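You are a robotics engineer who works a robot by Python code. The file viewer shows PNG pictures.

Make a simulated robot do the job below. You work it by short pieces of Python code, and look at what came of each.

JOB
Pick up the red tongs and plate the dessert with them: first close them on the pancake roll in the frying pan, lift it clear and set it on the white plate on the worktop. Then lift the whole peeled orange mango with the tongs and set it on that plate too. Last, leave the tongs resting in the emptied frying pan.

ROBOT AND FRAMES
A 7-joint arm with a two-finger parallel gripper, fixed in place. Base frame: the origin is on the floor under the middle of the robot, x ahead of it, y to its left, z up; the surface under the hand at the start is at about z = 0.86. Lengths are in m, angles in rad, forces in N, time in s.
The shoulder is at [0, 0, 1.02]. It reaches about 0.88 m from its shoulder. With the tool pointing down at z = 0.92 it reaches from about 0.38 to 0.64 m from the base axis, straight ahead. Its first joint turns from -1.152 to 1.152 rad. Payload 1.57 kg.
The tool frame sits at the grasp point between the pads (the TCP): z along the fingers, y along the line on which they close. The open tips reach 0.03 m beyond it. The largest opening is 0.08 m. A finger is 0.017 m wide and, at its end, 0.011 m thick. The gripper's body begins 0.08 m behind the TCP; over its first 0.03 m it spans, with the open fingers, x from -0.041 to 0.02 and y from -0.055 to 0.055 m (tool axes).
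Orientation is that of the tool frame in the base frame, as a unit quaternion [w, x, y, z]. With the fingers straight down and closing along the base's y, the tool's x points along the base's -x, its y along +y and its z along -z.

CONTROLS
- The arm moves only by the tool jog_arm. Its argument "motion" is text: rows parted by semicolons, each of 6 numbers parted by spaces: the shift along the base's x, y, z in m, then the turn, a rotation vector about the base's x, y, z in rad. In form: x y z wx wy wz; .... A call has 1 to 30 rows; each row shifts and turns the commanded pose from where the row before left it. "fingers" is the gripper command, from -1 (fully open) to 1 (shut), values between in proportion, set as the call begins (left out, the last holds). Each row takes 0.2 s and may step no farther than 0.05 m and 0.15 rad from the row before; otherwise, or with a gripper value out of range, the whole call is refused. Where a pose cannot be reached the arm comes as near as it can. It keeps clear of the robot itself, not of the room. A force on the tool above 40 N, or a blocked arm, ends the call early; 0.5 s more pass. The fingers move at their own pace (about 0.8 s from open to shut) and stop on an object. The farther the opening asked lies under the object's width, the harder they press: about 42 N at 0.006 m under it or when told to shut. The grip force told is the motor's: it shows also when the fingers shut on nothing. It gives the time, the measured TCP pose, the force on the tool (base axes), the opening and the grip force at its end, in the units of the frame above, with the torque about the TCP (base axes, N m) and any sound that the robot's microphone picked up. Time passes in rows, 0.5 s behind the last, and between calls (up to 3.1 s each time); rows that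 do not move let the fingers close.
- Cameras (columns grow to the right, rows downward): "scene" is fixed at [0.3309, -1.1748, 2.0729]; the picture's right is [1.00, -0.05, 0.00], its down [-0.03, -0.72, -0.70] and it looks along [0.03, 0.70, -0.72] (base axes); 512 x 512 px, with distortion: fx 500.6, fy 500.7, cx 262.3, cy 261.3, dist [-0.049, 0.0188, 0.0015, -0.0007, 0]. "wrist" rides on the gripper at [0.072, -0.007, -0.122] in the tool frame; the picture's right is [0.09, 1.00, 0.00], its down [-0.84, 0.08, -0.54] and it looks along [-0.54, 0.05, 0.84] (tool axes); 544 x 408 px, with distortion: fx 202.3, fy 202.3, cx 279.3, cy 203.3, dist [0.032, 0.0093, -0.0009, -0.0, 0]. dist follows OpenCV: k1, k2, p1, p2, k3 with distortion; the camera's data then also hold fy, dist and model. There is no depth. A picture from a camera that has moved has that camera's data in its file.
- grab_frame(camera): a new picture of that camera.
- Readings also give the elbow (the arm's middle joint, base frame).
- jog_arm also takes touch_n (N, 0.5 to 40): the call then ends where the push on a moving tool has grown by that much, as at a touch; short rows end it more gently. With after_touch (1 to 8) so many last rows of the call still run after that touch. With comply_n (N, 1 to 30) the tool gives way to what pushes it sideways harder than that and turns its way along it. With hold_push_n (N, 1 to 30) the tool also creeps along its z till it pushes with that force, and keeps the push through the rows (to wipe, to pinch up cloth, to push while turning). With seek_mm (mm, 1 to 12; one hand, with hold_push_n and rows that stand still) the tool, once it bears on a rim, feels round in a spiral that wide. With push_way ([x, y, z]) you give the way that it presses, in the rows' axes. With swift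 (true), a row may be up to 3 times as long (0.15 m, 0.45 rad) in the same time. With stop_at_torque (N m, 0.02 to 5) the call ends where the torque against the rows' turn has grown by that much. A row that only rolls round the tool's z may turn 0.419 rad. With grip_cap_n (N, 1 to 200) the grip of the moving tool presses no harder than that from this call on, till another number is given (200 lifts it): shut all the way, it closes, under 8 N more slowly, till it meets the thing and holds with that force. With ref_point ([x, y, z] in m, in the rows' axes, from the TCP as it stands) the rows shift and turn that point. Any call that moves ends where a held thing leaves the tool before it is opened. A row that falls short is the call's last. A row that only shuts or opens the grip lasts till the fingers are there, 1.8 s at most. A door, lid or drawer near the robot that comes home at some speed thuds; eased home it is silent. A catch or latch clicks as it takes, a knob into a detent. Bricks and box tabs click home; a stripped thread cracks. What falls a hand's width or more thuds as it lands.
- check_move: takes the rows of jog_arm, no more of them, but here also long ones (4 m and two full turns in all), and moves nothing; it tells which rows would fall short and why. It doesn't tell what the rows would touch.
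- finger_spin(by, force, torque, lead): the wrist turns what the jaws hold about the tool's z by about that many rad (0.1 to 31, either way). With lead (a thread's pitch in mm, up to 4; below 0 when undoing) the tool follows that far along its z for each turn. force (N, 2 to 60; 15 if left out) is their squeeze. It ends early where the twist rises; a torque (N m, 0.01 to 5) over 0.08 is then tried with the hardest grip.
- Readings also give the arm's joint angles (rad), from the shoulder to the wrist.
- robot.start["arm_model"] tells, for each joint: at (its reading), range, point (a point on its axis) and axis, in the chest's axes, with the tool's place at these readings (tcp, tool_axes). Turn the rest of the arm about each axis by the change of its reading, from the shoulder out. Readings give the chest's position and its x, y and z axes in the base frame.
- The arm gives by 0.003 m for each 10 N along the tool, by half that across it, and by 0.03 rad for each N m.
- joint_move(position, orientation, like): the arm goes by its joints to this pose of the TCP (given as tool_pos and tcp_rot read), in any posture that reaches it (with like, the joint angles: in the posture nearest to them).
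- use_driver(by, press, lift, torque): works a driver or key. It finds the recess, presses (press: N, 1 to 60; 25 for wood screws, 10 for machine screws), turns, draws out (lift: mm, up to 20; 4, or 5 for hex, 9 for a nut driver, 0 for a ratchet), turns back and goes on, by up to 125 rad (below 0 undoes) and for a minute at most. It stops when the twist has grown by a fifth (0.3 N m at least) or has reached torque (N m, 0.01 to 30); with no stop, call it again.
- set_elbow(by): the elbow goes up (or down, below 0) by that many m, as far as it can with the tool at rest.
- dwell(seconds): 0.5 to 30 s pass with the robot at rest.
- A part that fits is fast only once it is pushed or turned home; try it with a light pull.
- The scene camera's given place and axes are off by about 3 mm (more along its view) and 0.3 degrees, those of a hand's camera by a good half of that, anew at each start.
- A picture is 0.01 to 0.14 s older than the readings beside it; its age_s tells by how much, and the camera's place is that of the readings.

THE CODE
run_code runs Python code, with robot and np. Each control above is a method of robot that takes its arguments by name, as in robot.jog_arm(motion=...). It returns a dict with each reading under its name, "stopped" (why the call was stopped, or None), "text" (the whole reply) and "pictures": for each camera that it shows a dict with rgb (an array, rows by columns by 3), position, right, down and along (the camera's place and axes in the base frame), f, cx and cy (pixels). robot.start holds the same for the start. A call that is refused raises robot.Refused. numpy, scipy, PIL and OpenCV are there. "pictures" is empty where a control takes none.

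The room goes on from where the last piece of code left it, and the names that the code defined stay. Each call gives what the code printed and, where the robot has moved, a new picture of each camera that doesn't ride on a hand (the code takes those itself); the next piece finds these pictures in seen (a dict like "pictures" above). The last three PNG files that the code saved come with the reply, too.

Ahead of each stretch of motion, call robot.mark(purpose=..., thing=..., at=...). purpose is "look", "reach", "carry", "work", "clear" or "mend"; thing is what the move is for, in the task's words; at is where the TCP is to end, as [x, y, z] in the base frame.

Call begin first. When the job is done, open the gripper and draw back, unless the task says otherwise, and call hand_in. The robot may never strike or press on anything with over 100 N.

Request:
begin()

```text
The code runs in /workdir/runs/start0.
time: 0.0
tool_pos: [0.2745, -0.2756, 1.1708]
tcp_rot: [0.0, 0.001, 1.0, 0.0]
ft_force: [0.4, 0.4, -0.3]
ft_torque: [-0.02, 0.0, -0.04]
gripper_width: 0.08
finger_force: 0.1
joint angles: [0.787, 0.127, 0.12, 1.367, 0.0, 1.527, -0.787]
elbow: [0.0692, -0.0696, 1.3768]
chest position: [-0.0004, -0.0001, 1.0202]
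chest axes: [[1.0, 0.0, 0.0], [0.0, 1.0, 0.0], [0.0, 0.0, 1.0]]
at 0 s; pictures: scene
```

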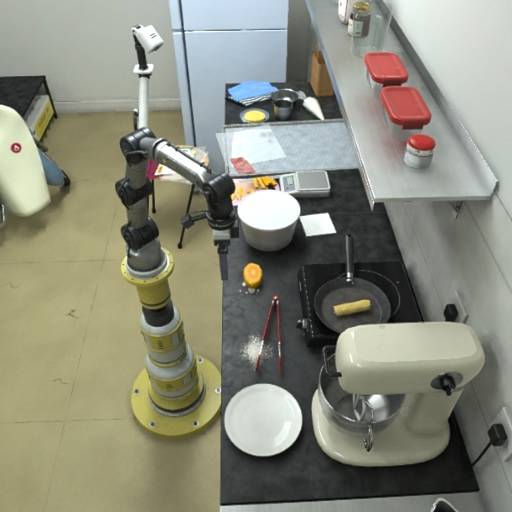

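```python
import numpy as np, cv2
from PIL import Image
print(robot.start.keys())
for k,v in robot.start.items():
    if k not in('pictures',): print(k, v)
s=robot.grab_frame(camera="scene"); w=robot.grab_frame(camera="wrist")
S0=s['pictures']['scene']; W0=w['pictures']['wrist']
for P in (S0,W0):
    print({k:v for k,v in P.items() if k!='rgb'})
Image.fromarray(S0['rgb']).crop((200,180,480,480)).resize((1120,1200),Image.LANCZOS).save('s.png')
Image.fromarray(W0['rgb']).resize((1360,1020),Image.LANCZOS).save('w.png')
print([m for m in dir(robot) if not m.startswith('_')])
```

```text
dict_keys(['stopped', 'text', 'time', 'tool_pos', 'tcp_rot', 'ft_force', 'ft_torque', 'gripper_width', 'finger_force', 'joint angles', 'elbow', 'chest position', 'chest axes', 'pictures', 'arm_model'])
stopped None
text time: 0.0
tool_pos: [0.2745, -0.2756, 1.1708]
tcp_rot: [0.0, 0.001, 1.0, 0.0]
ft_force: [0.4, 0.4, -0.3]
ft_torque: [-0.02, 0.0, -0.04]
gripper_width: 0.08
finger_force: 0.1
joint angles: [0.787, 0.127, 0.12, 1.367, 0.0, 1.527, -0.787]
elbow: [0.0692, -0.0696, 1.3768]
chest position: [-0.0004, -0.0001, 1.0202]
chest axes: [[1.0, 0.0, 0.0], [0.0, 1.0, 0.0], [0.0, 0.0, 1.0]]
time 0.0
tool_pos [0.2745, -0.2756, 1.1708]
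tcp_rot [0.0, 0.001, 1.0, 0.0]
ft_force [0.4, 0.4, -0.3]
ft_torque [-0.02, 0.0, -0.04]
gripper_width 0.08
finger_force 0.1
joint angles [0.787, 0.127, 0.12, 1.367, 0.0, 1.527, -0.787]
elbow [0.0692, -0.0696, 1.3768]
chest position [-0.0004, -0.0001, 1.0202]
chest axes [[1.0, 0.0, 0.0], [0.0, 1.0, 0.0], [0.0, 0.0, 1.0]]
arm_model {'at': [0.78732, 0.12776, 0.12043, 1.36659, 0.0, 1.52681, -0.78732], 'range': [[-1.11701, 1.11701], [-1.46608, 2.05949], [-0.45379, 1.65806], [0.03491, 2.56563], [-2.86234, 2.86234], [-2.00713, 2.00713], [-3.00197, 3.00197]], 'point': [[0.0, 0.0, -0.118], [0.0, 0.0, 0.0], [0.0166, -0.0167, 0.1833], [0.0682, -0.0685, 0.3554], [0.1347, -0.1352, 0.3799], [0.2739, -0.275, 0.3713], [0.2739, -0.275, 0.3053]], 'axis': [[0.0, 0.0, -1.0], [0.7085, 0.7057, 0.0], [0.7085, 0.7057, 0.0], [0.7085, 0.7057, 0.0], [0.705, -0.7078, -0.044], [0.7085, 0.7057, -0.0001], [-0.0001, 0.0, -1.0]], 'slides': [False, False, False, False, False, False, False], 'tcp': [0.2739, -0.275, 0.1503], 'tool_axes': [[-1.0, 0.0, 0.0001], [0.0, 1.0, 0.0], [-0.0001, 0.0, -1.0]]}
{'position': array([ 0.3309, -1.1748,  2.0729]), 'right': array([ 0.9989, -0.0469,  0.    ]), 'down': array([-0.0336, -0.7167, -0.6966]), 'along': array([ 0.0326,  0.6958, -0.7175]), 'f': 500.6, 'cx': 262.3, 'cy': 261.3, 'fy': 500.7, 'dist': array([-0.049 ,  0.0188,  0.0015, -0.0007,  0.    ]), 'model': 'radial', 'age_s': 0.112}
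{'position': array([ 0.2011, -0.2818,  1.2925]), 'right': array([-0.0905,  0.9959, -0.0014]), 'down': array([0.8365, 0.0769, 0.5426]), 'along': array([ 0.5405,  0.0479, -0.84  ]), 'f': 202.3, 'cx': 279.3, 'cy': 203.3, 'fy': 202.3, 'dist': array([ 0.032 ,  0.0093, -0.0009, -0.    ,  0.    ]), 'model': 'radial', 'age_s': 0.092}
['Refused', 'start']
at 0 s; pictures: s.png, w.png
```

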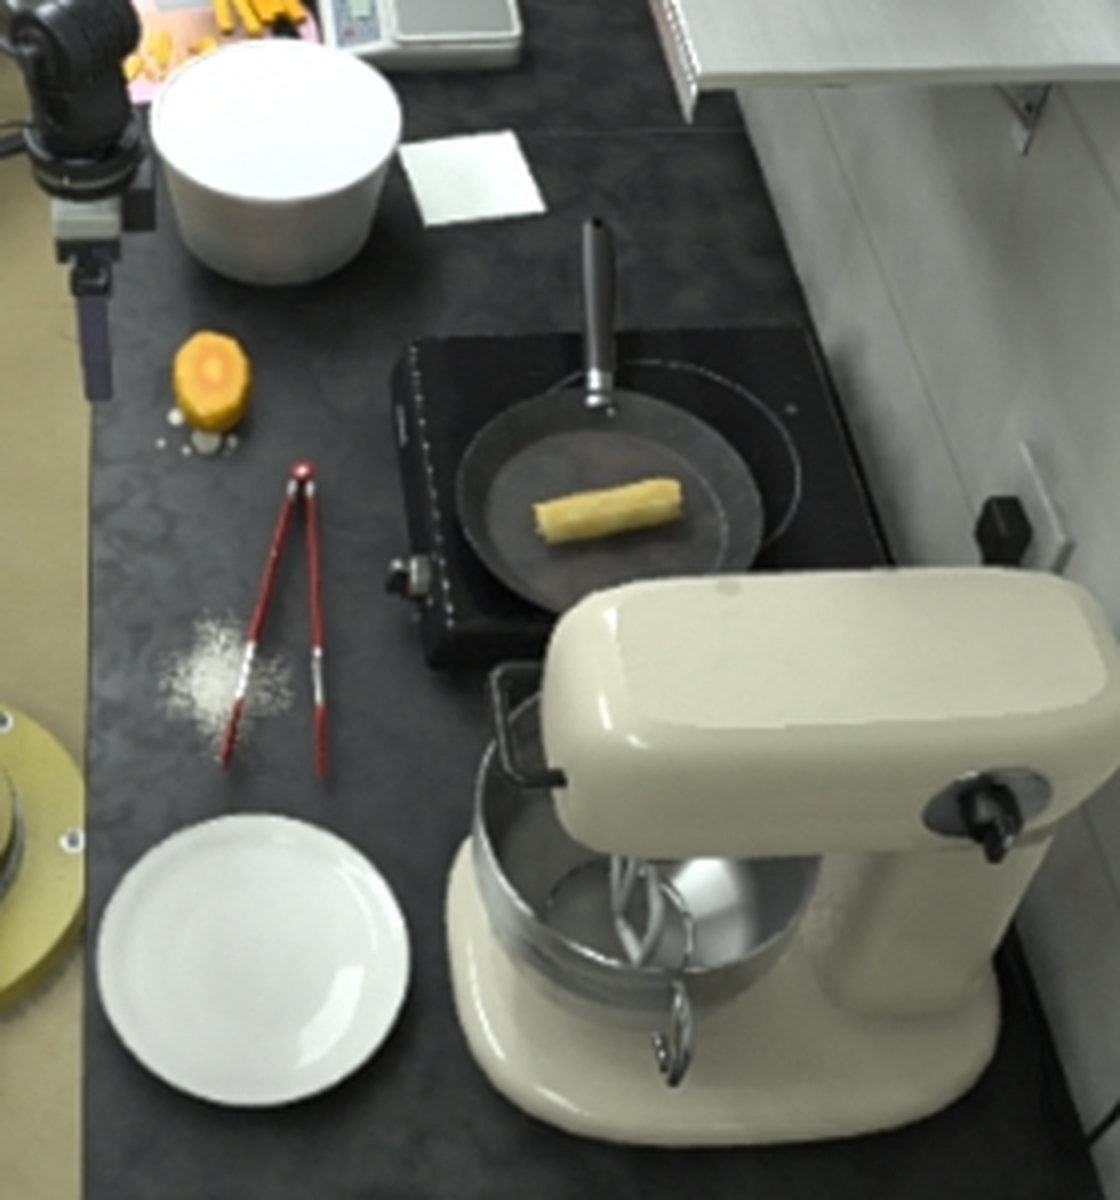

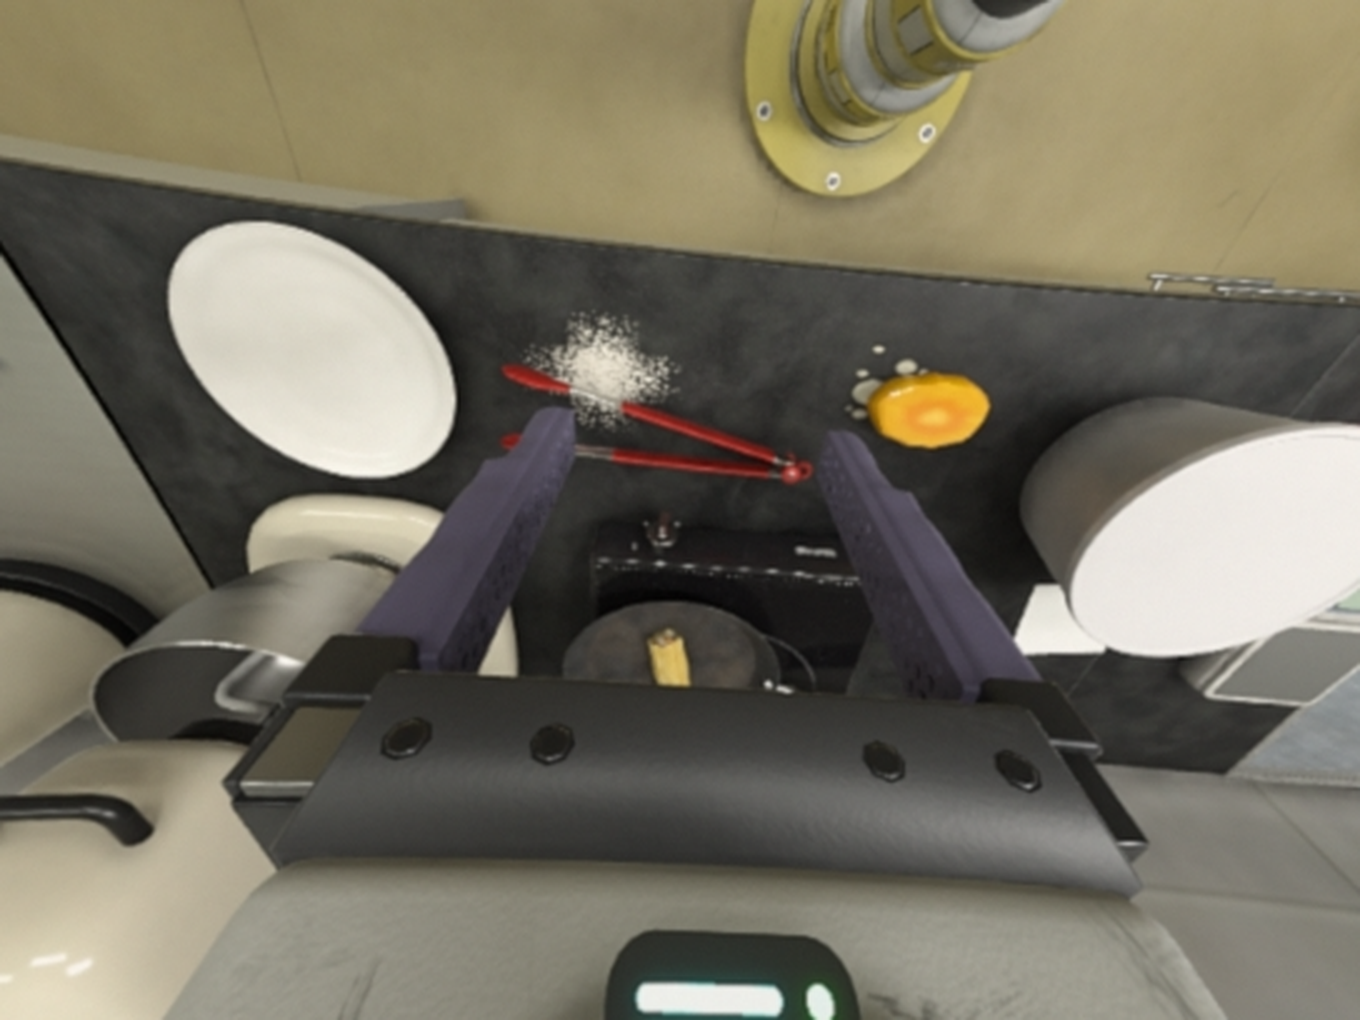

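```python
from scipy.spatial.transform import Rotation as Rot
from PIL import ImageDraw
def Km(P): return np.array([[P['f'],0,P['cx']],[0,P.get('fy',P['f']),P['cy']],[0,0,1.]])
def Rm(P): return np.array([P['right'],P['down'],P['along']],float)
def ray(P,u,v):
    p=cv2.undistortPointsIter(np.array([[[u,v]]],float),Km(P),np.array(P['dist'],float),None,None,(3,100,1e-9))[0,0]
    d=Rm(P).T@np.array([p[0],p[1],1]); return np.array(P['position'],float), d/np.linalg.norm(d)
def onz(P,u,v,z):
    o,d=ray(P,u,v); return o+d*(z-o[2])/d[2]
def proj(P,X):
    X=np.atleast_2d(np.array(X,float)); c=(X-P['position'])@Rm(P).T
    p,_=cv2.projectPoints(c,np.zeros(3),np.zeros(3),Km(P),np.array(P['dist'],float)); return p[:,0,:]
def tri(obs):
    A=np.zeros((3,3));b=np.zeros(3);rs=[]
    for P,u,v in obs:
        o,d=ray(P,u,v);M=np.eye(3)-np.outer(d,d);A+=M;b+=M@o;rs.append((o,M))
    X=np.linalg.solve(A,b); return X,[round(float(np.linalg.norm(M@(X-o))),4) for o,M in rs]
def zoom(P,box,sc,name,pts=None,grid=10,gamma=1.0):
    x0,y0,x1,y1=box
    a=P['rgb'].astype(float)/255; a=(a**gamma*255).astype(np.uint8)
    im=Image.fromarray(a).crop(box).resize(((x1-x0)*sc,(y1-y0)*sc),Image.BICUBIC)
    d=ImageDraw.Draw(im)
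    for u in range((x0//grid+1)*grid,x1,grid):
        X=(u-x0+.5)*sc; d.line([X,0,X,8],fill=(0,255,255)); d.text((X-8,9),str(u),fill=(0,255,255))
    for v in range((y0//grid+1)*grid,y1,grid):
        Y=(v-y0+.5)*sc; d.line([0,Y,8,Y],fill=(0,255,255)); d.text((10,Y-5),str(v),fill=(0,255,255))
    for u in range((x0//grid+1)*grid,x1,grid):
        for v in range((y0//grid+1)*grid,y1,grid):
            X=(u-x0+.5)*sc;Y=(v-y0+.5)*sc; d.ellipse([X-1,Y-1,X+1,Y+1],fill=(0,255,255))
    if pts is not None:
        for u,v in pts:
            X=(u-x0+.5)*sc;Y=(v-y0+.5)*sc; d.ellipse([X-2,Y-2,X+2,Y+2],fill=(0,255,0))
    im.save(name)
def avg(cam,n=8):
    Ps=[robot.grab_frame(camera=cam)['pictures'][cam] for i in range(n)]
    P=dict(Ps[-1]); P['rgb']=np.mean([p['rgb'].astype(float) for p in Ps],0).round().astype(np.uint8); return P
np.set_printoptions(precision=4,suppress=True)
S0=avg('scene');W0=avg('wrist')
zoom(S0,(230,250,320,390),9,'a.png',gamma=.8)
zoom(W0,(190,120,410,210),7,'b.png',gamma=.8)
zoom(S0,(290,225,430,355),9,'c.png',gamma=.6)
```

```text
at 0 s; pictures: a.png, b.png, c.png
```

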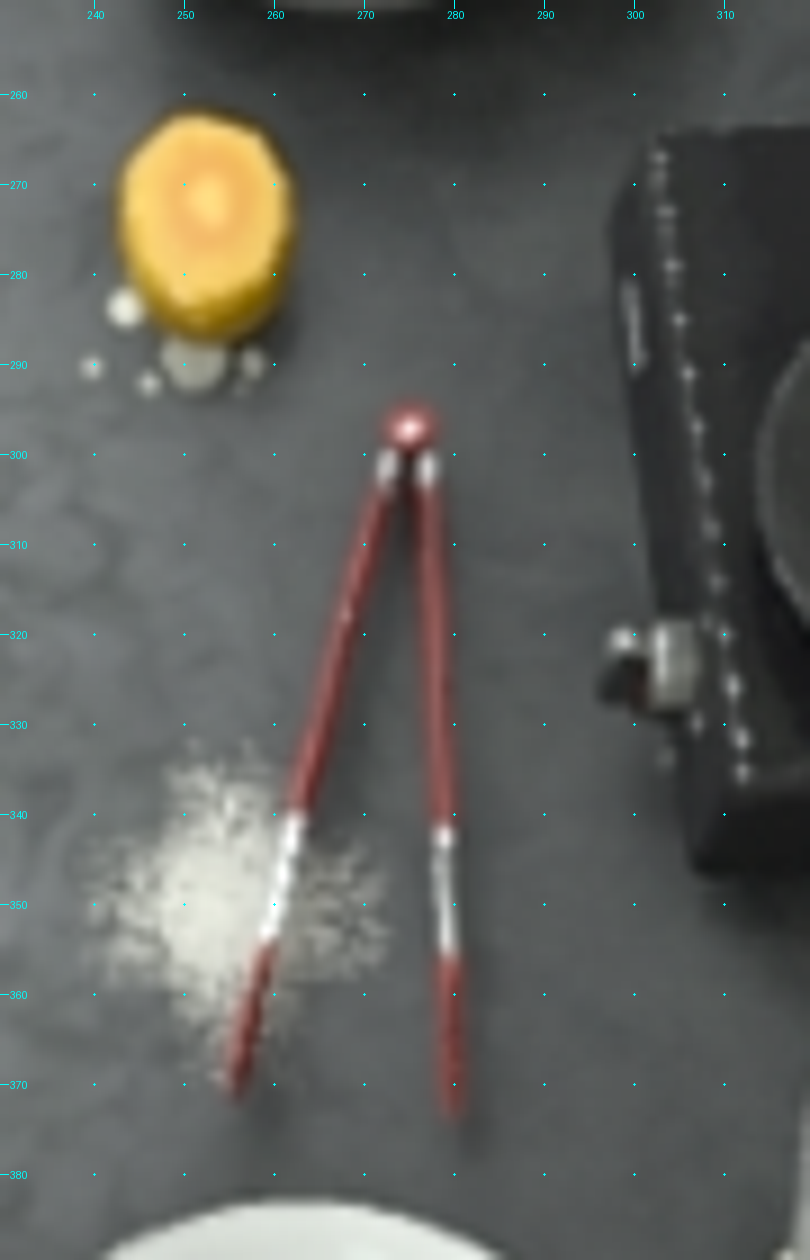

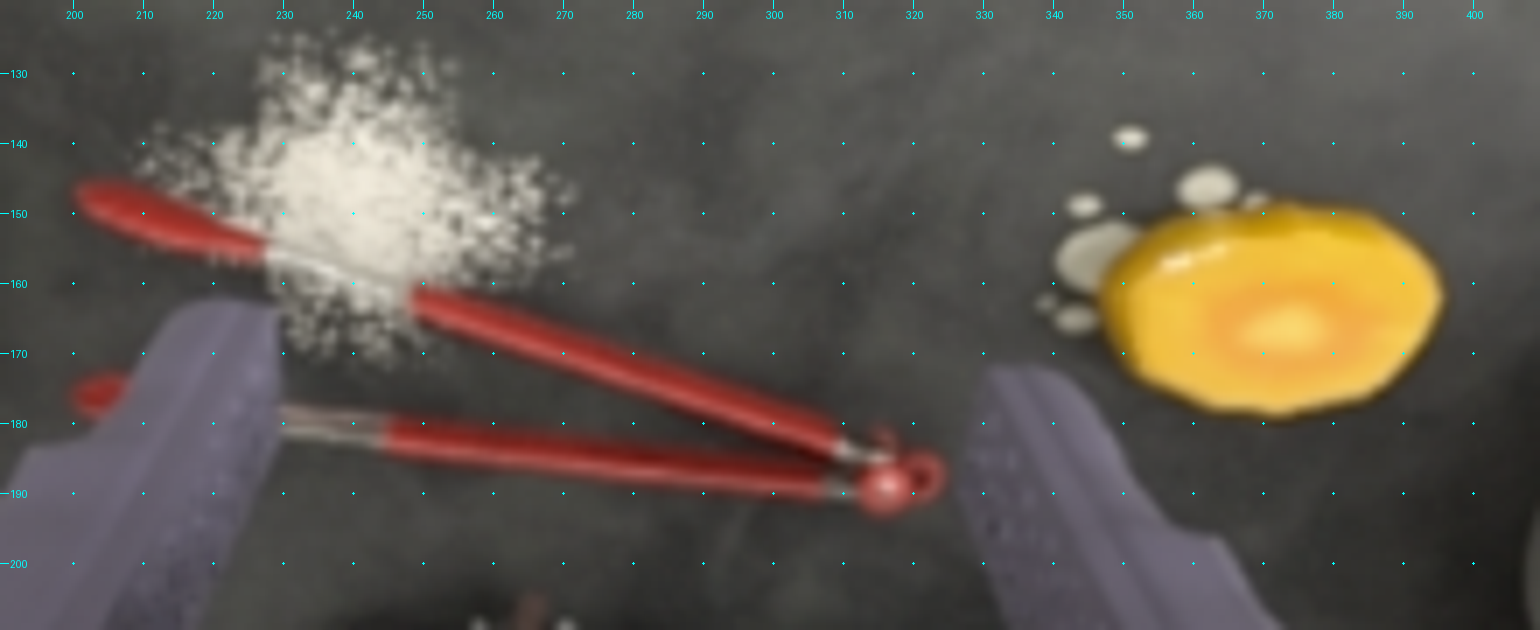

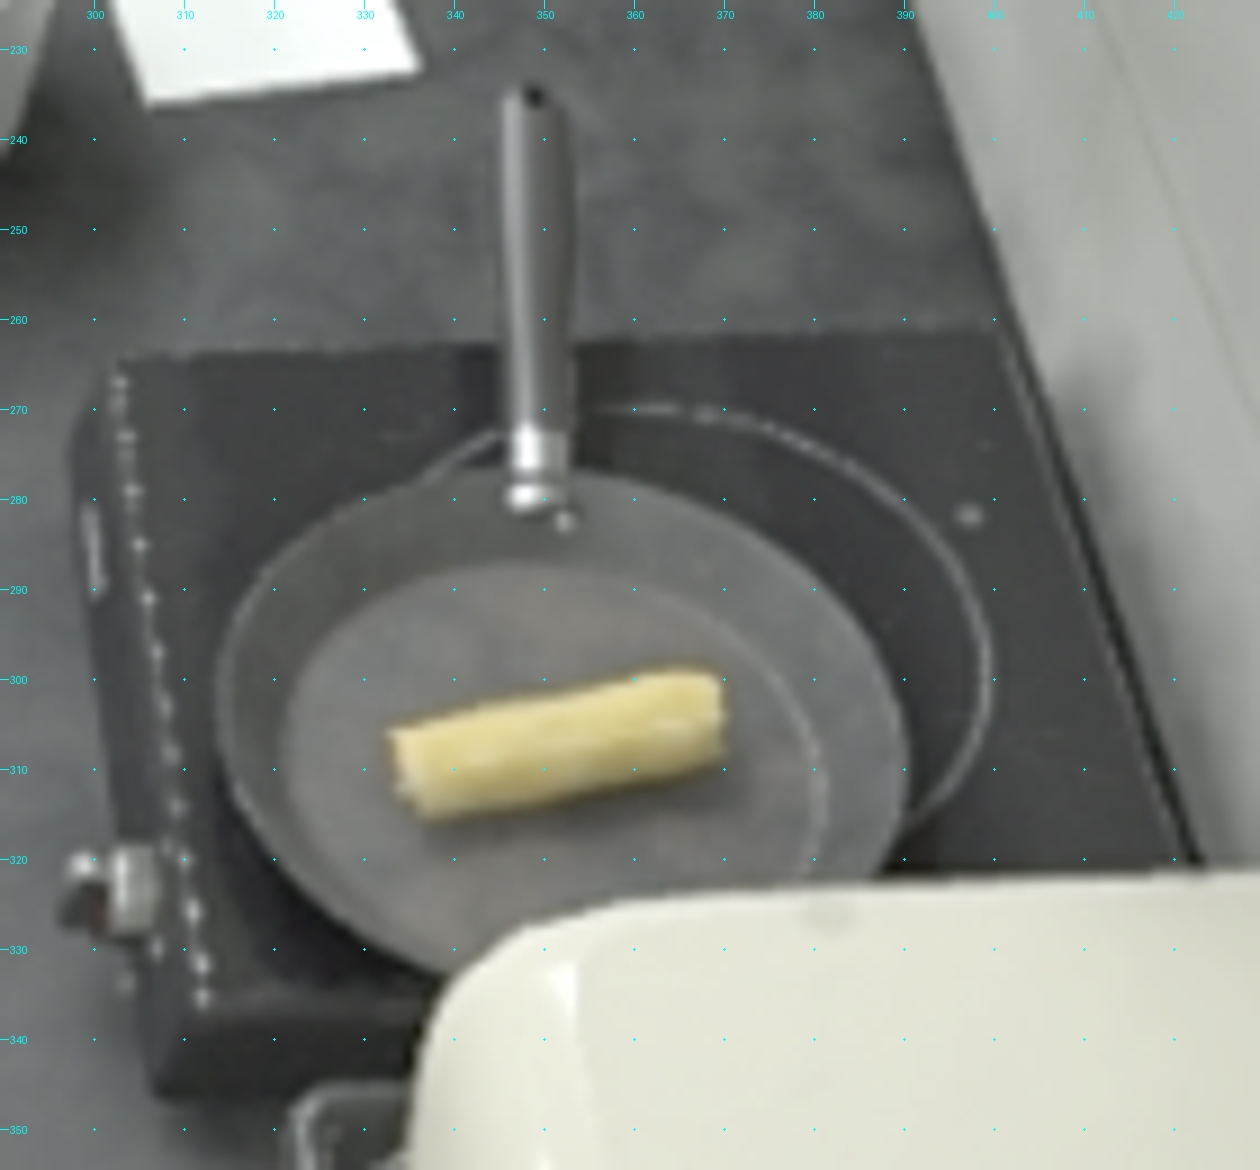

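```python
pairs={'drop1':((239.7,290.3),(351,139.2)),'drop2':((246.1,292.1),(344.4,148.8)),'drop3':((243.4,283.7),(362.1,146.3)),'drop4':((257.5,289.8),(343,165)),
'hinge':((275,297),(316,189.3)),'Lend':((262.5,340),(248.5,162.8)),'Rend':((278.8,341.3),(244.5,182)),'Lhead':((259.3,354.2),(227.5,155)),'Ltip':((255.3,372),(200.3,147.5)),'Rtip':((280,374),(200,176)),
'mango':((252.6,271.8),(373.3,166.5)),'mangoc':((252.5,274.7),(371,163.8))}
for k,(a,b) in pairs.items(): print(k,*tri([(S0,*a),(W0,*b)]))
zoom(W0,(210,190,360,290),9,'a.png',gamma=.6)
zoom(W0,(0,70,230,408),4,'b.png',gamma=1,grid=20)
zoom(S0,(210,310,500,480),5,'c.png',gamma=1.3,grid=20)
```

```text
drop1 [ 0.3076 -0.1199  0.855 ] [0.0001, 0.0001]
drop2 [ 0.3283 -0.1288  0.8557] [0.0004, 0.0004]
drop3 [ 0.3202 -0.092   0.8549] [0.0001, 0.0001]
drop4 [ 0.3648 -0.1223  0.8571] [0.0001, 0.0001]
hinge [ 0.4171 -0.1786  0.8855] [0.0003, 0.0003]
Lend [ 0.3705 -0.3334  0.879 ] [0.0005, 0.0005]
Rend [ 0.4168 -0.3417  0.8809] [0.0008, 0.0008]
Lhead [ 0.3592 -0.3784  0.8745] [0.0006, 0.0006]
Ltip [ 0.3473 -0.4343  0.8734] [0.001, 0.001]
Rtip [ 0.4143 -0.4434  0.8723] [0.0004, 0.0004]
mango [ 0.3516 -0.0685  0.8855] [0.0006, 0.0006]
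mangoc [ 0.3512 -0.0682  0.8713] [0.0006, 0.0006]
at 0 s; pictures: a.png, b.png, c.png
```

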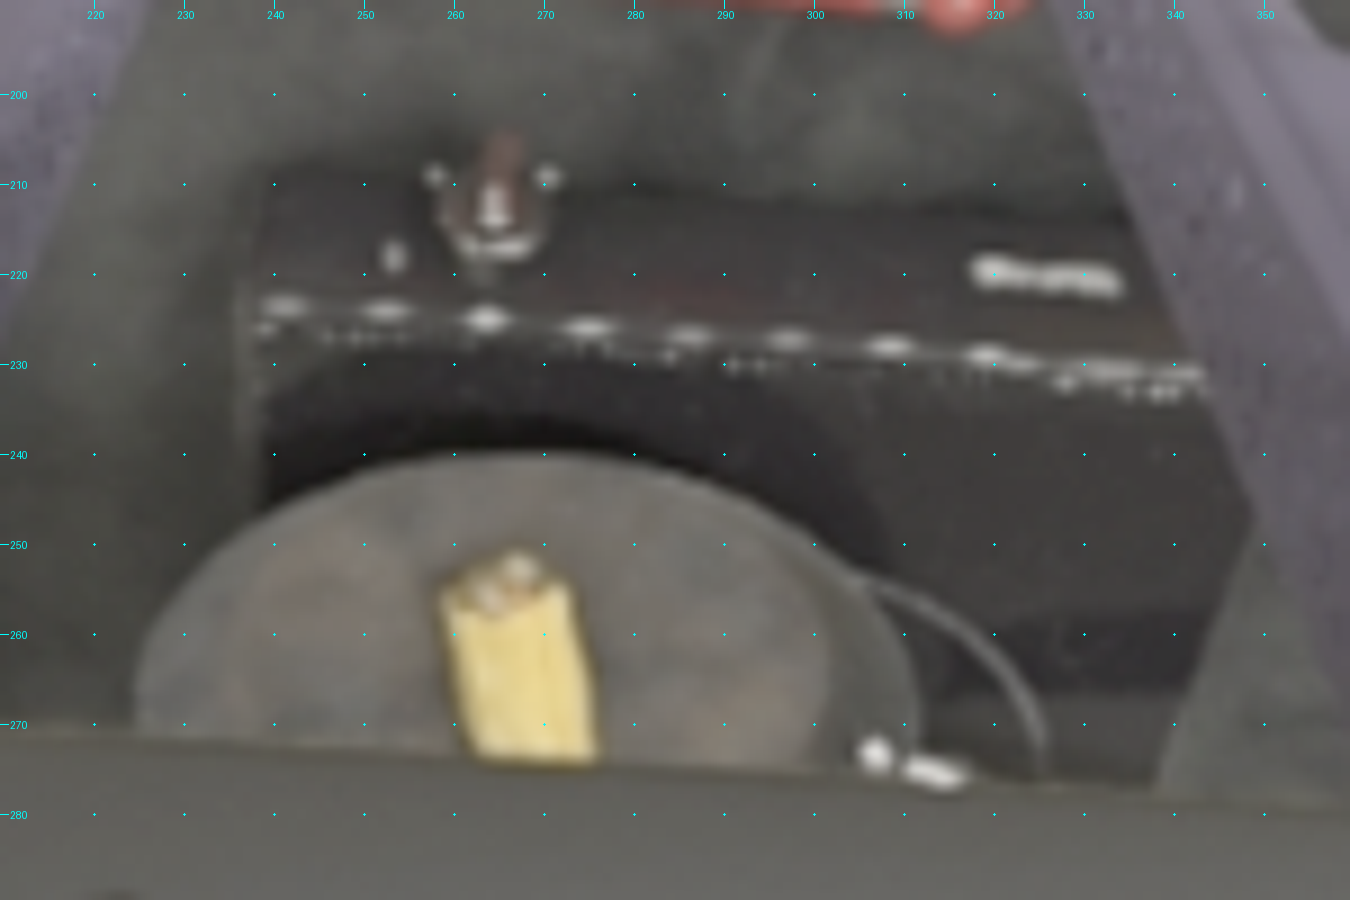

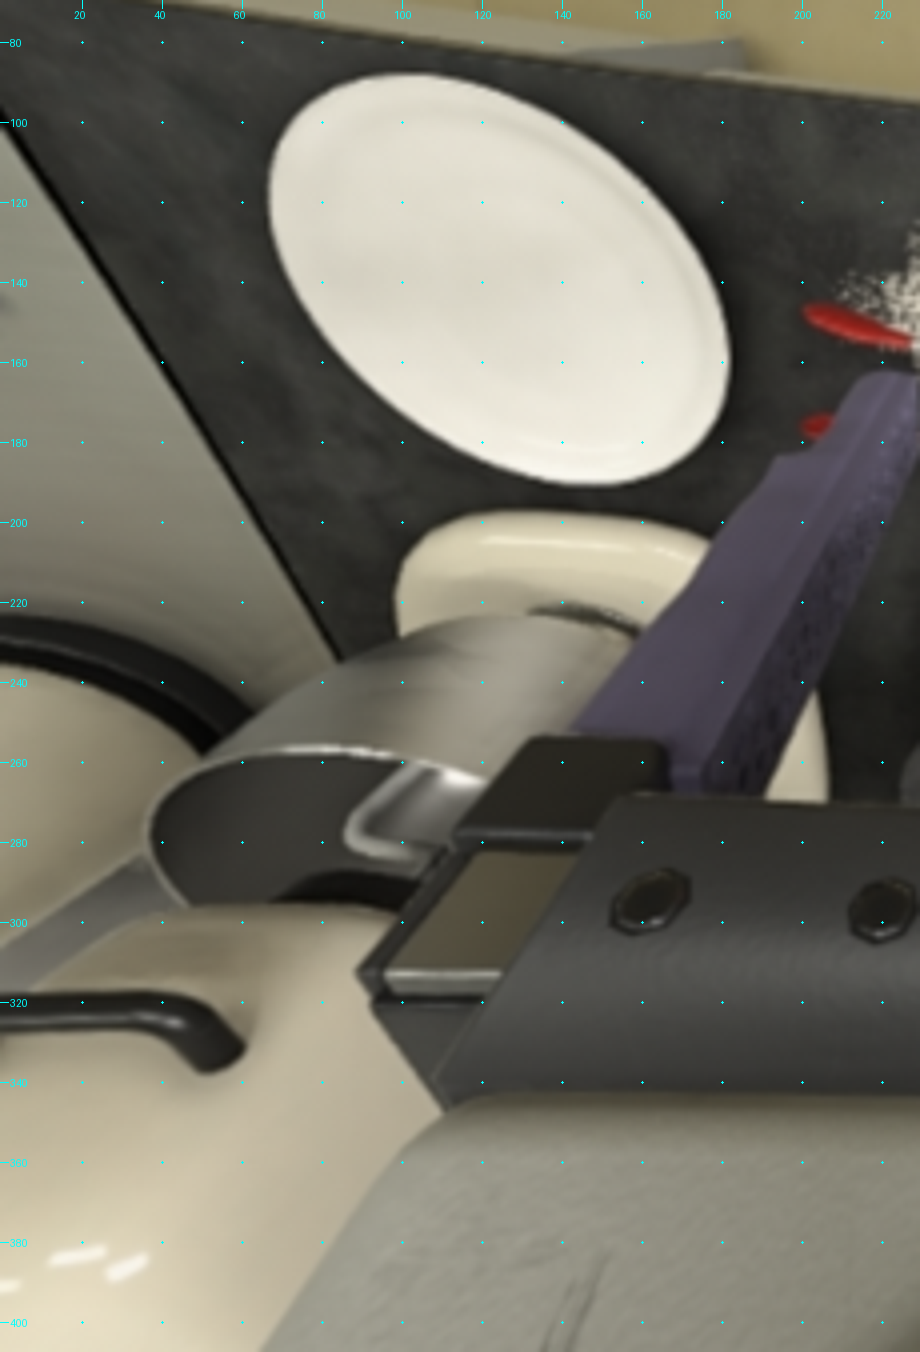

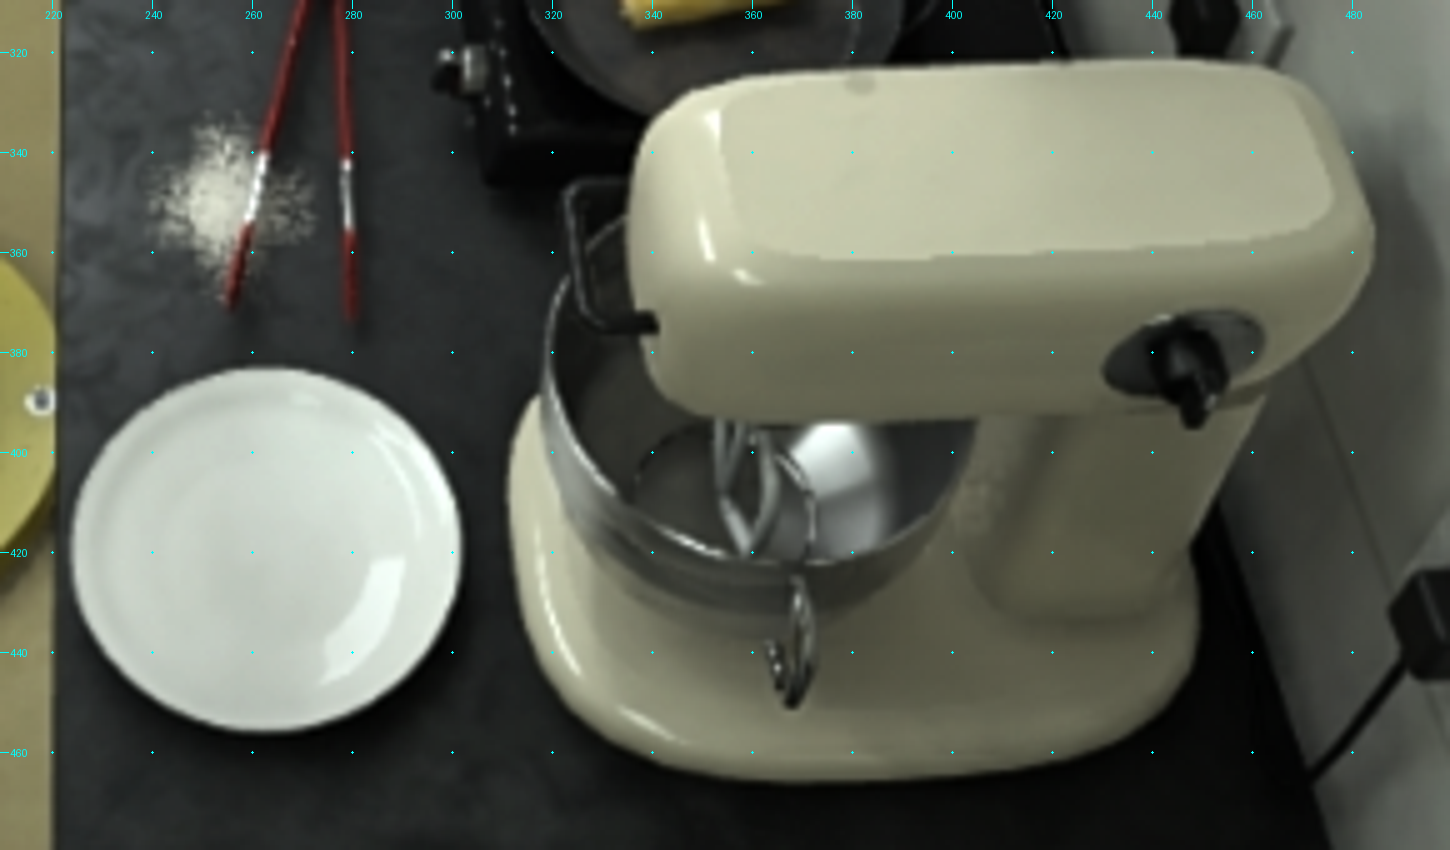

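```python
from scipy.optimize import least_squares
def fitcircle(obs,x0):
    def f(p):
        return [np.linalg.norm(onz(P,u,v,p[2])[:2]-p[:2])-p[3] for P,u,v in obs]
    r=least_squares(f,x0); return r.x,np.abs(r.fun).max()
rim=[(S0,*p) for p in [(313.6,301),(320,285),(335,278),(360,277.7),(380,289),(390.3,308),(387,321),(320,320),(338,332.5)]]+[(W0,*p) for p in [(224.5,267),(230,253),(250,242),(267,239.5),(290,244.5),(305,254),(311.5,268)]]
print('rim',fitcircle(rim,[.6,-.3,.96,.11]))
bot=[(S0,*p) for p in [(321,308),(330,292),(348,287),(370,294),(381,312),(379,321),(330,325)]]+[(W0,*p) for p in [(301.5,263),(299.5,272),(298,253)]]
print('bot',fitcircle(bot,[.6,-.3,.92,.08]))
pl=[(S0,*p) for p in [(223.6,420),(262,382.8),(302,419),(262,455.8),(241,389.5),(285,389.5)]]+[(W0,*p) for p in [(66.5,118),(102,87.7),(182,159),(147,191),(140,97),(100,173)]]
print('plate',fitcircle(pl,[.36,-.57,.88,.1]))
bowl=[(S0,*p) for p in [(318.5,385),(324,362),(330,409),(350,420),(368,422),(390,415),(404,396)]]+[(W0,*p) for p in [(36.5,277),(50,261),(80,256.5),(100,259),(45,295)]]
print('mixer bowl',fitcircle(bowl,[.6,-.6,1.05,.1]))
wb=[(S0,200+u/4,180+v/4) for u,v in [(150,120),(276,40),(401,118),(276,203)]]+[(W0,u/2.5,v/2.5) for u,v in [(1068,590),(1160,656),(1310,424),(1150,465),(1300,610)]]
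print('white bowl',fitcircle(wb,[.4,.1,1.0,.1]))
pairs={'rollend':((334.5,310.5),(265.7,254.5)),'rivet':((347.7,279.5),(306.7,273.3)),'mixhandle':((324,347),(42,322)),'cookercorner':((312,336),(238,224)),'knob':((299,324),(264.5,211))}
for k,(a,b) in pairs.items(): print(k,*tri([(S0,*a),(W0,*b)]))
for z in (.925,.93,.935): print(z,onz(S0,334.5,310.5,z),onz(S0,369.5,303.5,z))
for z in (1.15,1.2,1.25): print('mixer',z,onz(S0,352,326,z),onz(S0,455,322,z),onz(S0,360,361,z),onz(S0,335,355,z))
print('wall',onz(S0,391,225,.856),onz(S0,474,478,.856))
print('edge',onz(S0,222,310,.856),onz(S0,220,478,.856))
for z in (1.25,1.3,1.35,1.4): print('shelf',z,onz(S0,374,199,z),onz(S0,492,195,z))
for z in (.98,1.0): print('handle',z,onz(S0,349,234,z))
zoom(S0,(280,0,512,260),5,'c.png',gamma=1.3,grid=20)
zoom(S0,(100,100,280,340),6,'b.png',gamma=.8,grid=20)
```

```text
rim (array([ 0.6308, -0.2723,  0.9515,  0.1106]), np.float64(0.0024590972122412874))
bot (array([ 0.6329, -0.2709,  0.9267,  0.0872]), np.float64(0.0011547830665507297))
plate (array([ 0.3598, -0.5735,  0.8785,  0.1013]), np.float64(0.004035999433409043))
mixer bowl (array([ 0.5873, -0.5844,  1.0512,  0.0984]), np.float64(0.004131738796518611))
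white bowl (array([0.4138, 0.1371, 0.9724, 0.1082]), np.float64(0.007584081002162679))
rollend [ 0.5817 -0.2819  0.939 ] [0.0006, 0.0006]
rivet [ 0.6377 -0.1699  0.944 ] [0.0006, 0.0006]
mixhandle [ 0.4959 -0.5494  1.1487] [0.0011, 0.0011]
cookercorner [ 0.5097 -0.3525  0.9166] [0.0002, 0.0002]
knob [ 0.4803 -0.2929  0.8961] [0.0009, 0.0009]
0.925 [ 0.5844 -0.2715  0.925 ] [ 0.6921 -0.2503  0.925 ]
0.93 [ 0.5833 -0.2754  0.93  ] [ 0.6905 -0.2543  0.93  ]
0.935 [ 0.5822 -0.2794  0.935 ] [ 0.6889 -0.2584  0.935 ]
mixer 1.15 [ 0.5682 -0.4953  1.15  ] [ 0.8095 -0.496   1.15  ] [ 0.5696 -0.5892  1.15  ] [ 0.5178 -0.5713  1.15  ]
mixer 1.2 [ 0.5553 -0.5322  1.2   ] [ 0.7836 -0.5328  1.2   ] [ 0.5567 -0.621   1.2   ] [ 0.5077 -0.604   1.2   ]
mixer 1.25 [ 0.5425 -0.569   1.25  ] [ 0.7577 -0.5695  1.25  ] [ 0.5437 -0.6527  1.25  ] [ 0.4975 -0.6367  1.25  ]
wall [0.8656 0.1684 0.856 ] [ 0.8625 -0.7453  0.856 ]
edge [ 0.2517 -0.1987  0.856 ] [ 0.2511 -0.713   0.856 ]
shelf 1.25 [ 0.6711 -0.1633  1.25  ] [ 0.9916 -0.1589  1.25  ]
shelf 1.3 [ 0.6504 -0.2248  1.3   ] [ 0.9514 -0.2206  1.3   ]
shelf 1.35 [ 0.6297 -0.2862  1.35  ] [ 0.9113 -0.2824  1.35  ]
shelf 1.4 [ 0.609  -0.3477  1.4   ] [ 0.8712 -0.3441  1.4   ]
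handle 0.98 [ 0.6652 -0.0056  0.98  ]
handle 1.0 [ 0.6591 -0.027   1.    ]
at 0 s; pictures: c.png, b.png
```

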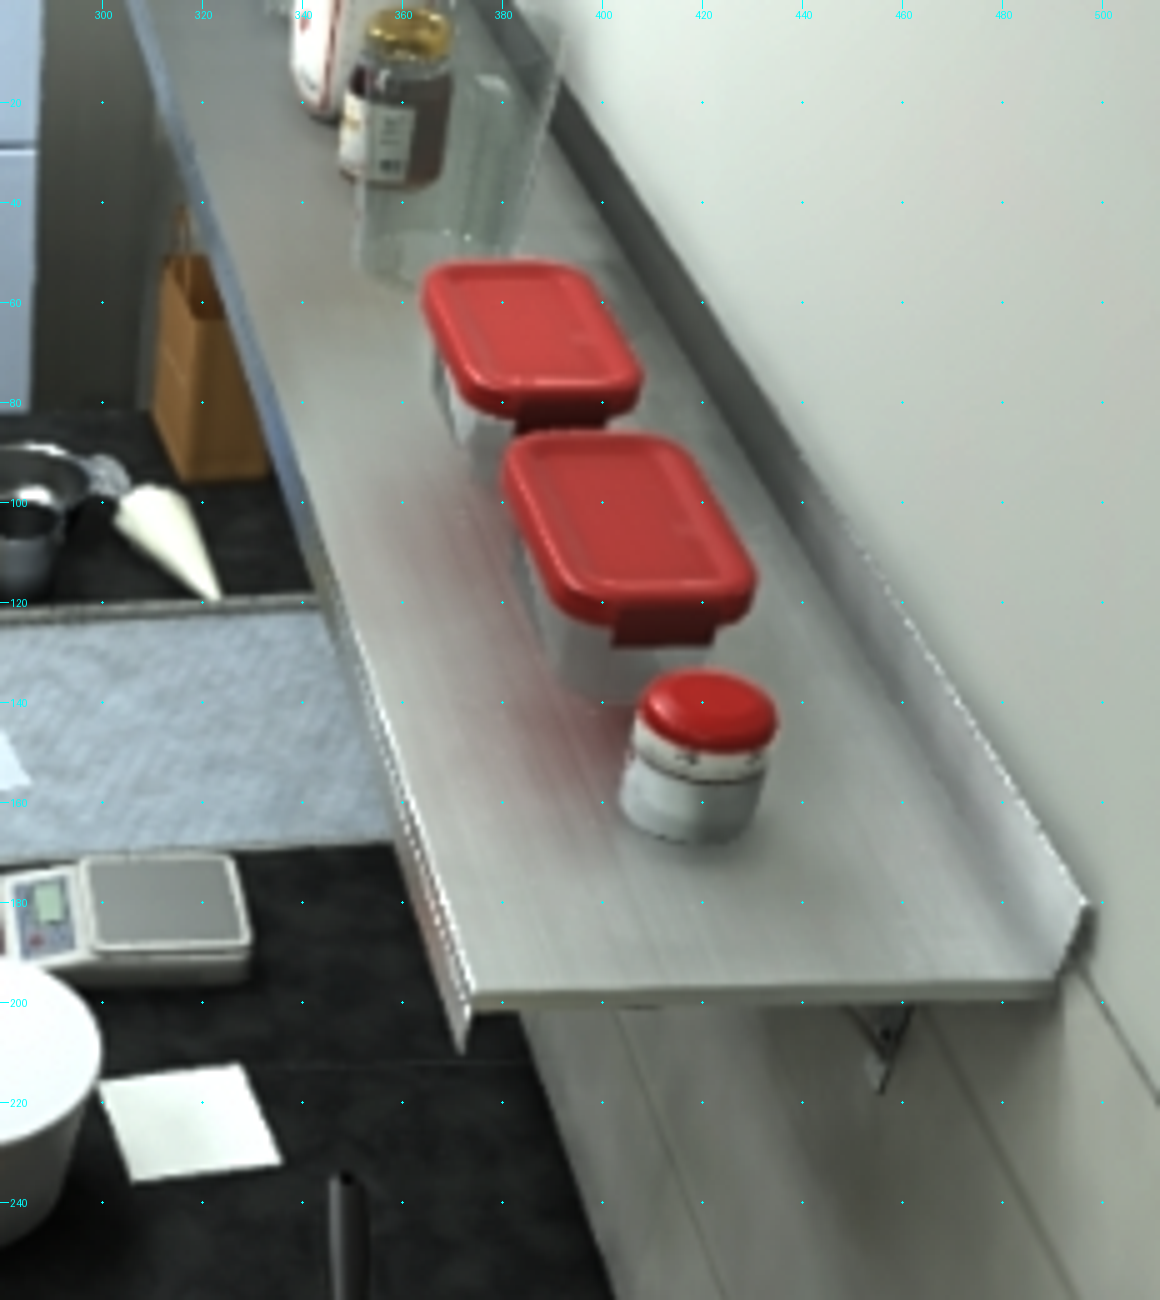

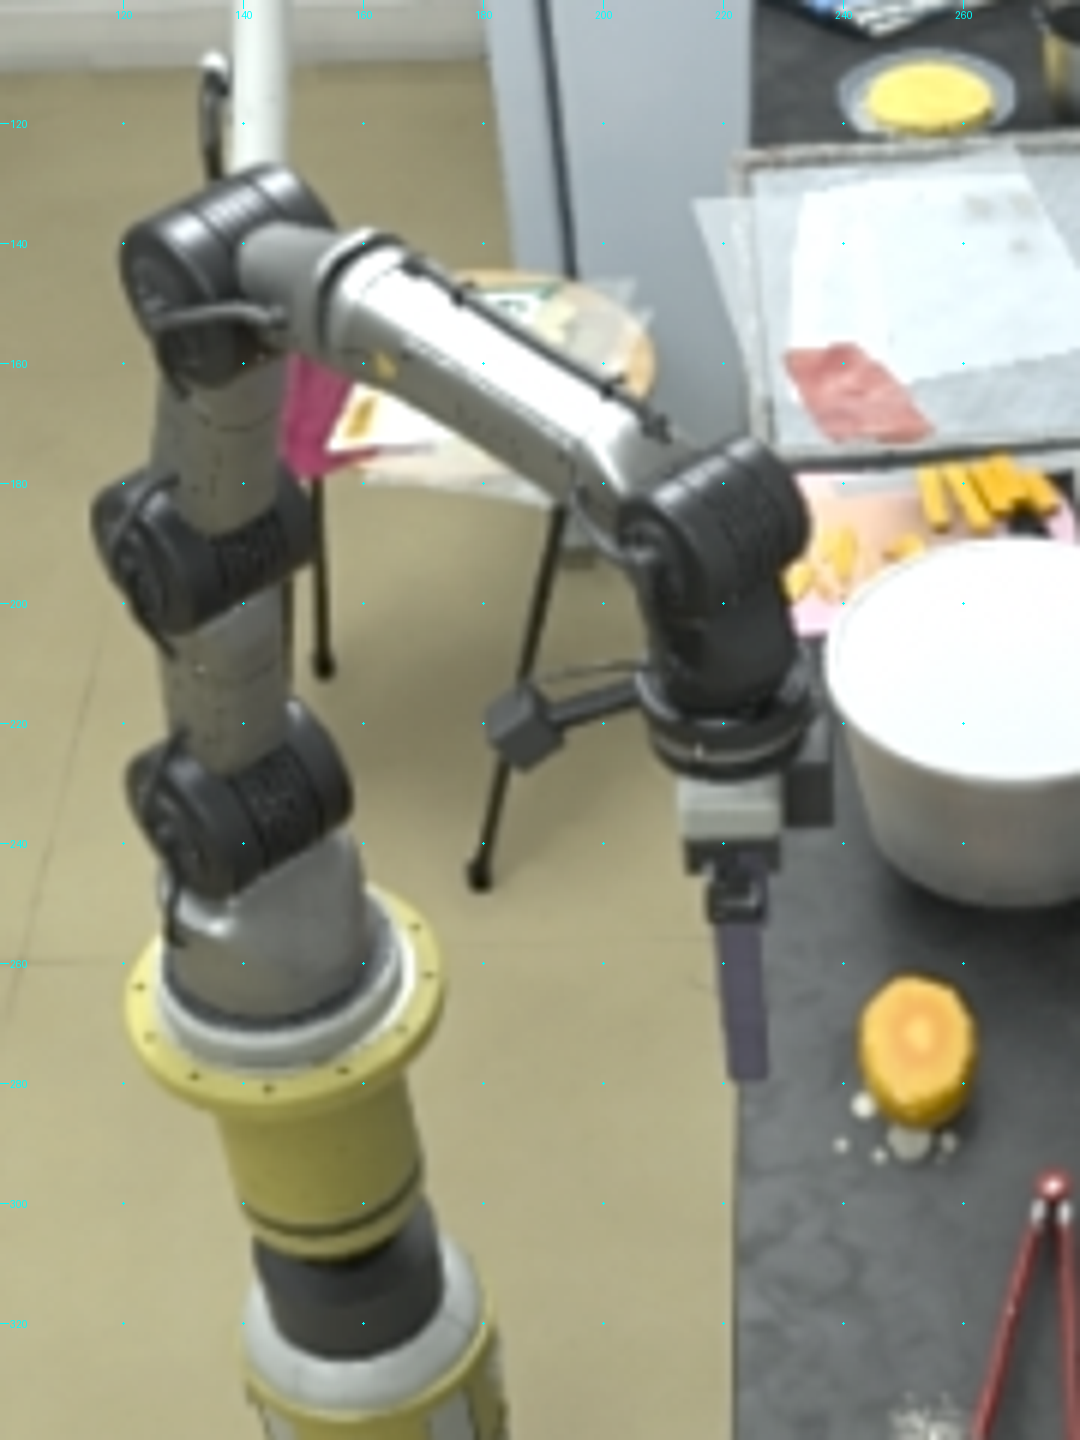

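```python
from scipy import ndimage as ndi
def outline(P,c,rmax,n=48,chan=lambda a:a[...,0]-a[...,2]):
    a=chan(P['rgb'].astype(float)); out=[]
    for t in np.linspace(0,2*np.pi,n,endpoint=False):
        r=np.arange(0,rmax,.1); u=c[0]+r*np.cos(t); v=c[1]+r*np.sin(t)
        p=ndi.map_coordinates(a,[v,u],order=1)
        i=np.argmax(p<40)
        if i==0: continue
        hi=p[max(i-22,0)]; lo=p[min(i+20,len(p)-1)]
        j=max(i-22,0)+np.argmax(p[max(i-22,0):]<(hi+lo)/2); out.append((u[j],v[j]))
    return out
def fitell(obs,x0):
    rs=[ray(*o) for o in obs]; O=np.array([r[0] for r in rs]); D=np.array([r[1] for r in rs])
    def f(p):
        R=Rot.from_euler('z',p[6]).as_matrix(); o=(O-p[:3])@R/p[3:6]; d=D@R/p[3:6]; d/=np.linalg.norm(d,axis=1)[:,None]
        q=o-d*(o*d).sum(1)[:,None]; n=np.linalg.norm(q,axis=1)
        return (n-1)/np.linalg.norm(q/n[:,None]/p[3:6],axis=1)
    r=least_squares(f,x0,loss='soft_l1',f_scale=.001); return r.x,np.std(r.fun)
oS=outline(S0,(252.5,274.7),20); oW=outline(W0,(371,163.8),32)
mobs=[(S0,*p) for p in oS]+[(W0,*p) for p in oW]
print(fitell(mobs,[.351,-.068,.872,.045,.03,.018,1.57]))
zoom(S0,(235,255,275,295),20,'a.png',pts=oS); zoom(W0,(340,140,405,190),14,'b.png',pts=oW)
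def Rtool(h,tilt):
    # h heading of the tongs (deg), tilt: tool z leans toward the heading (deg)
    R0=np.array([[-1,0,0],[0,1,0],[0,0,-1.]])
    return Rot.from_euler('z',h,degrees=True).as_matrix()@Rot.from_euler('y',-tilt,degrees=True).as_matrix()@R0
def q2R(q): return Rot.from_quat([q[1],q[2],q[3],q[0]]).as_matrix()
def rows(poses):
    out=[]
    for (p0,R0),(p1,R1) in zip(poses[:-1],poses[1:]):
        out.append(np.r_[np.array(p1)-p0,Rot.from_matrix(R1@R0.T).as_rotvec()])
    return out
def txt(rs): return '; '.join(' '.join('%.5f'%x for x in r) for r in rs)
cur=(np.array(robot.start['tool_pos']),q2R(robot.start['tcp_rot']))
for nm,p,R in [('grasp',[.40,-.295,.888],Rtool(-98,40)),('roll',[.55,-.288,1.03],Rtool(11,0)),('plate',[.31,-.53,.97],Rtool(-55,0)),('plate2',[.30,-.50,.97],Rtool(-30,0)),('mango',[.351,-.155,.96],Rtool(90,0)),('mango2',[.351,-.02,1.0],Rtool(-90,-25)),('end',[.56,-.27,.975],Rtool(0,32))]:
    print(nm,robot.check_move(motion=txt(rows([cur,(np.array(p),R)])))['text'])
```

```text
(array([ 0.3501, -0.0717,  0.876 ,  0.051 ,  0.032 ,  0.0267,  1.5578]), np.float64(0.0008822631656233255))
grasp every row is in reach
roll every row is in reach
plate every row is in reach
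plate2 every row is in reach
mango every row is in reach
mango2 every row is in reach
end every row is in reach
at 0 s; pictures: scene, a.png, b.png
```

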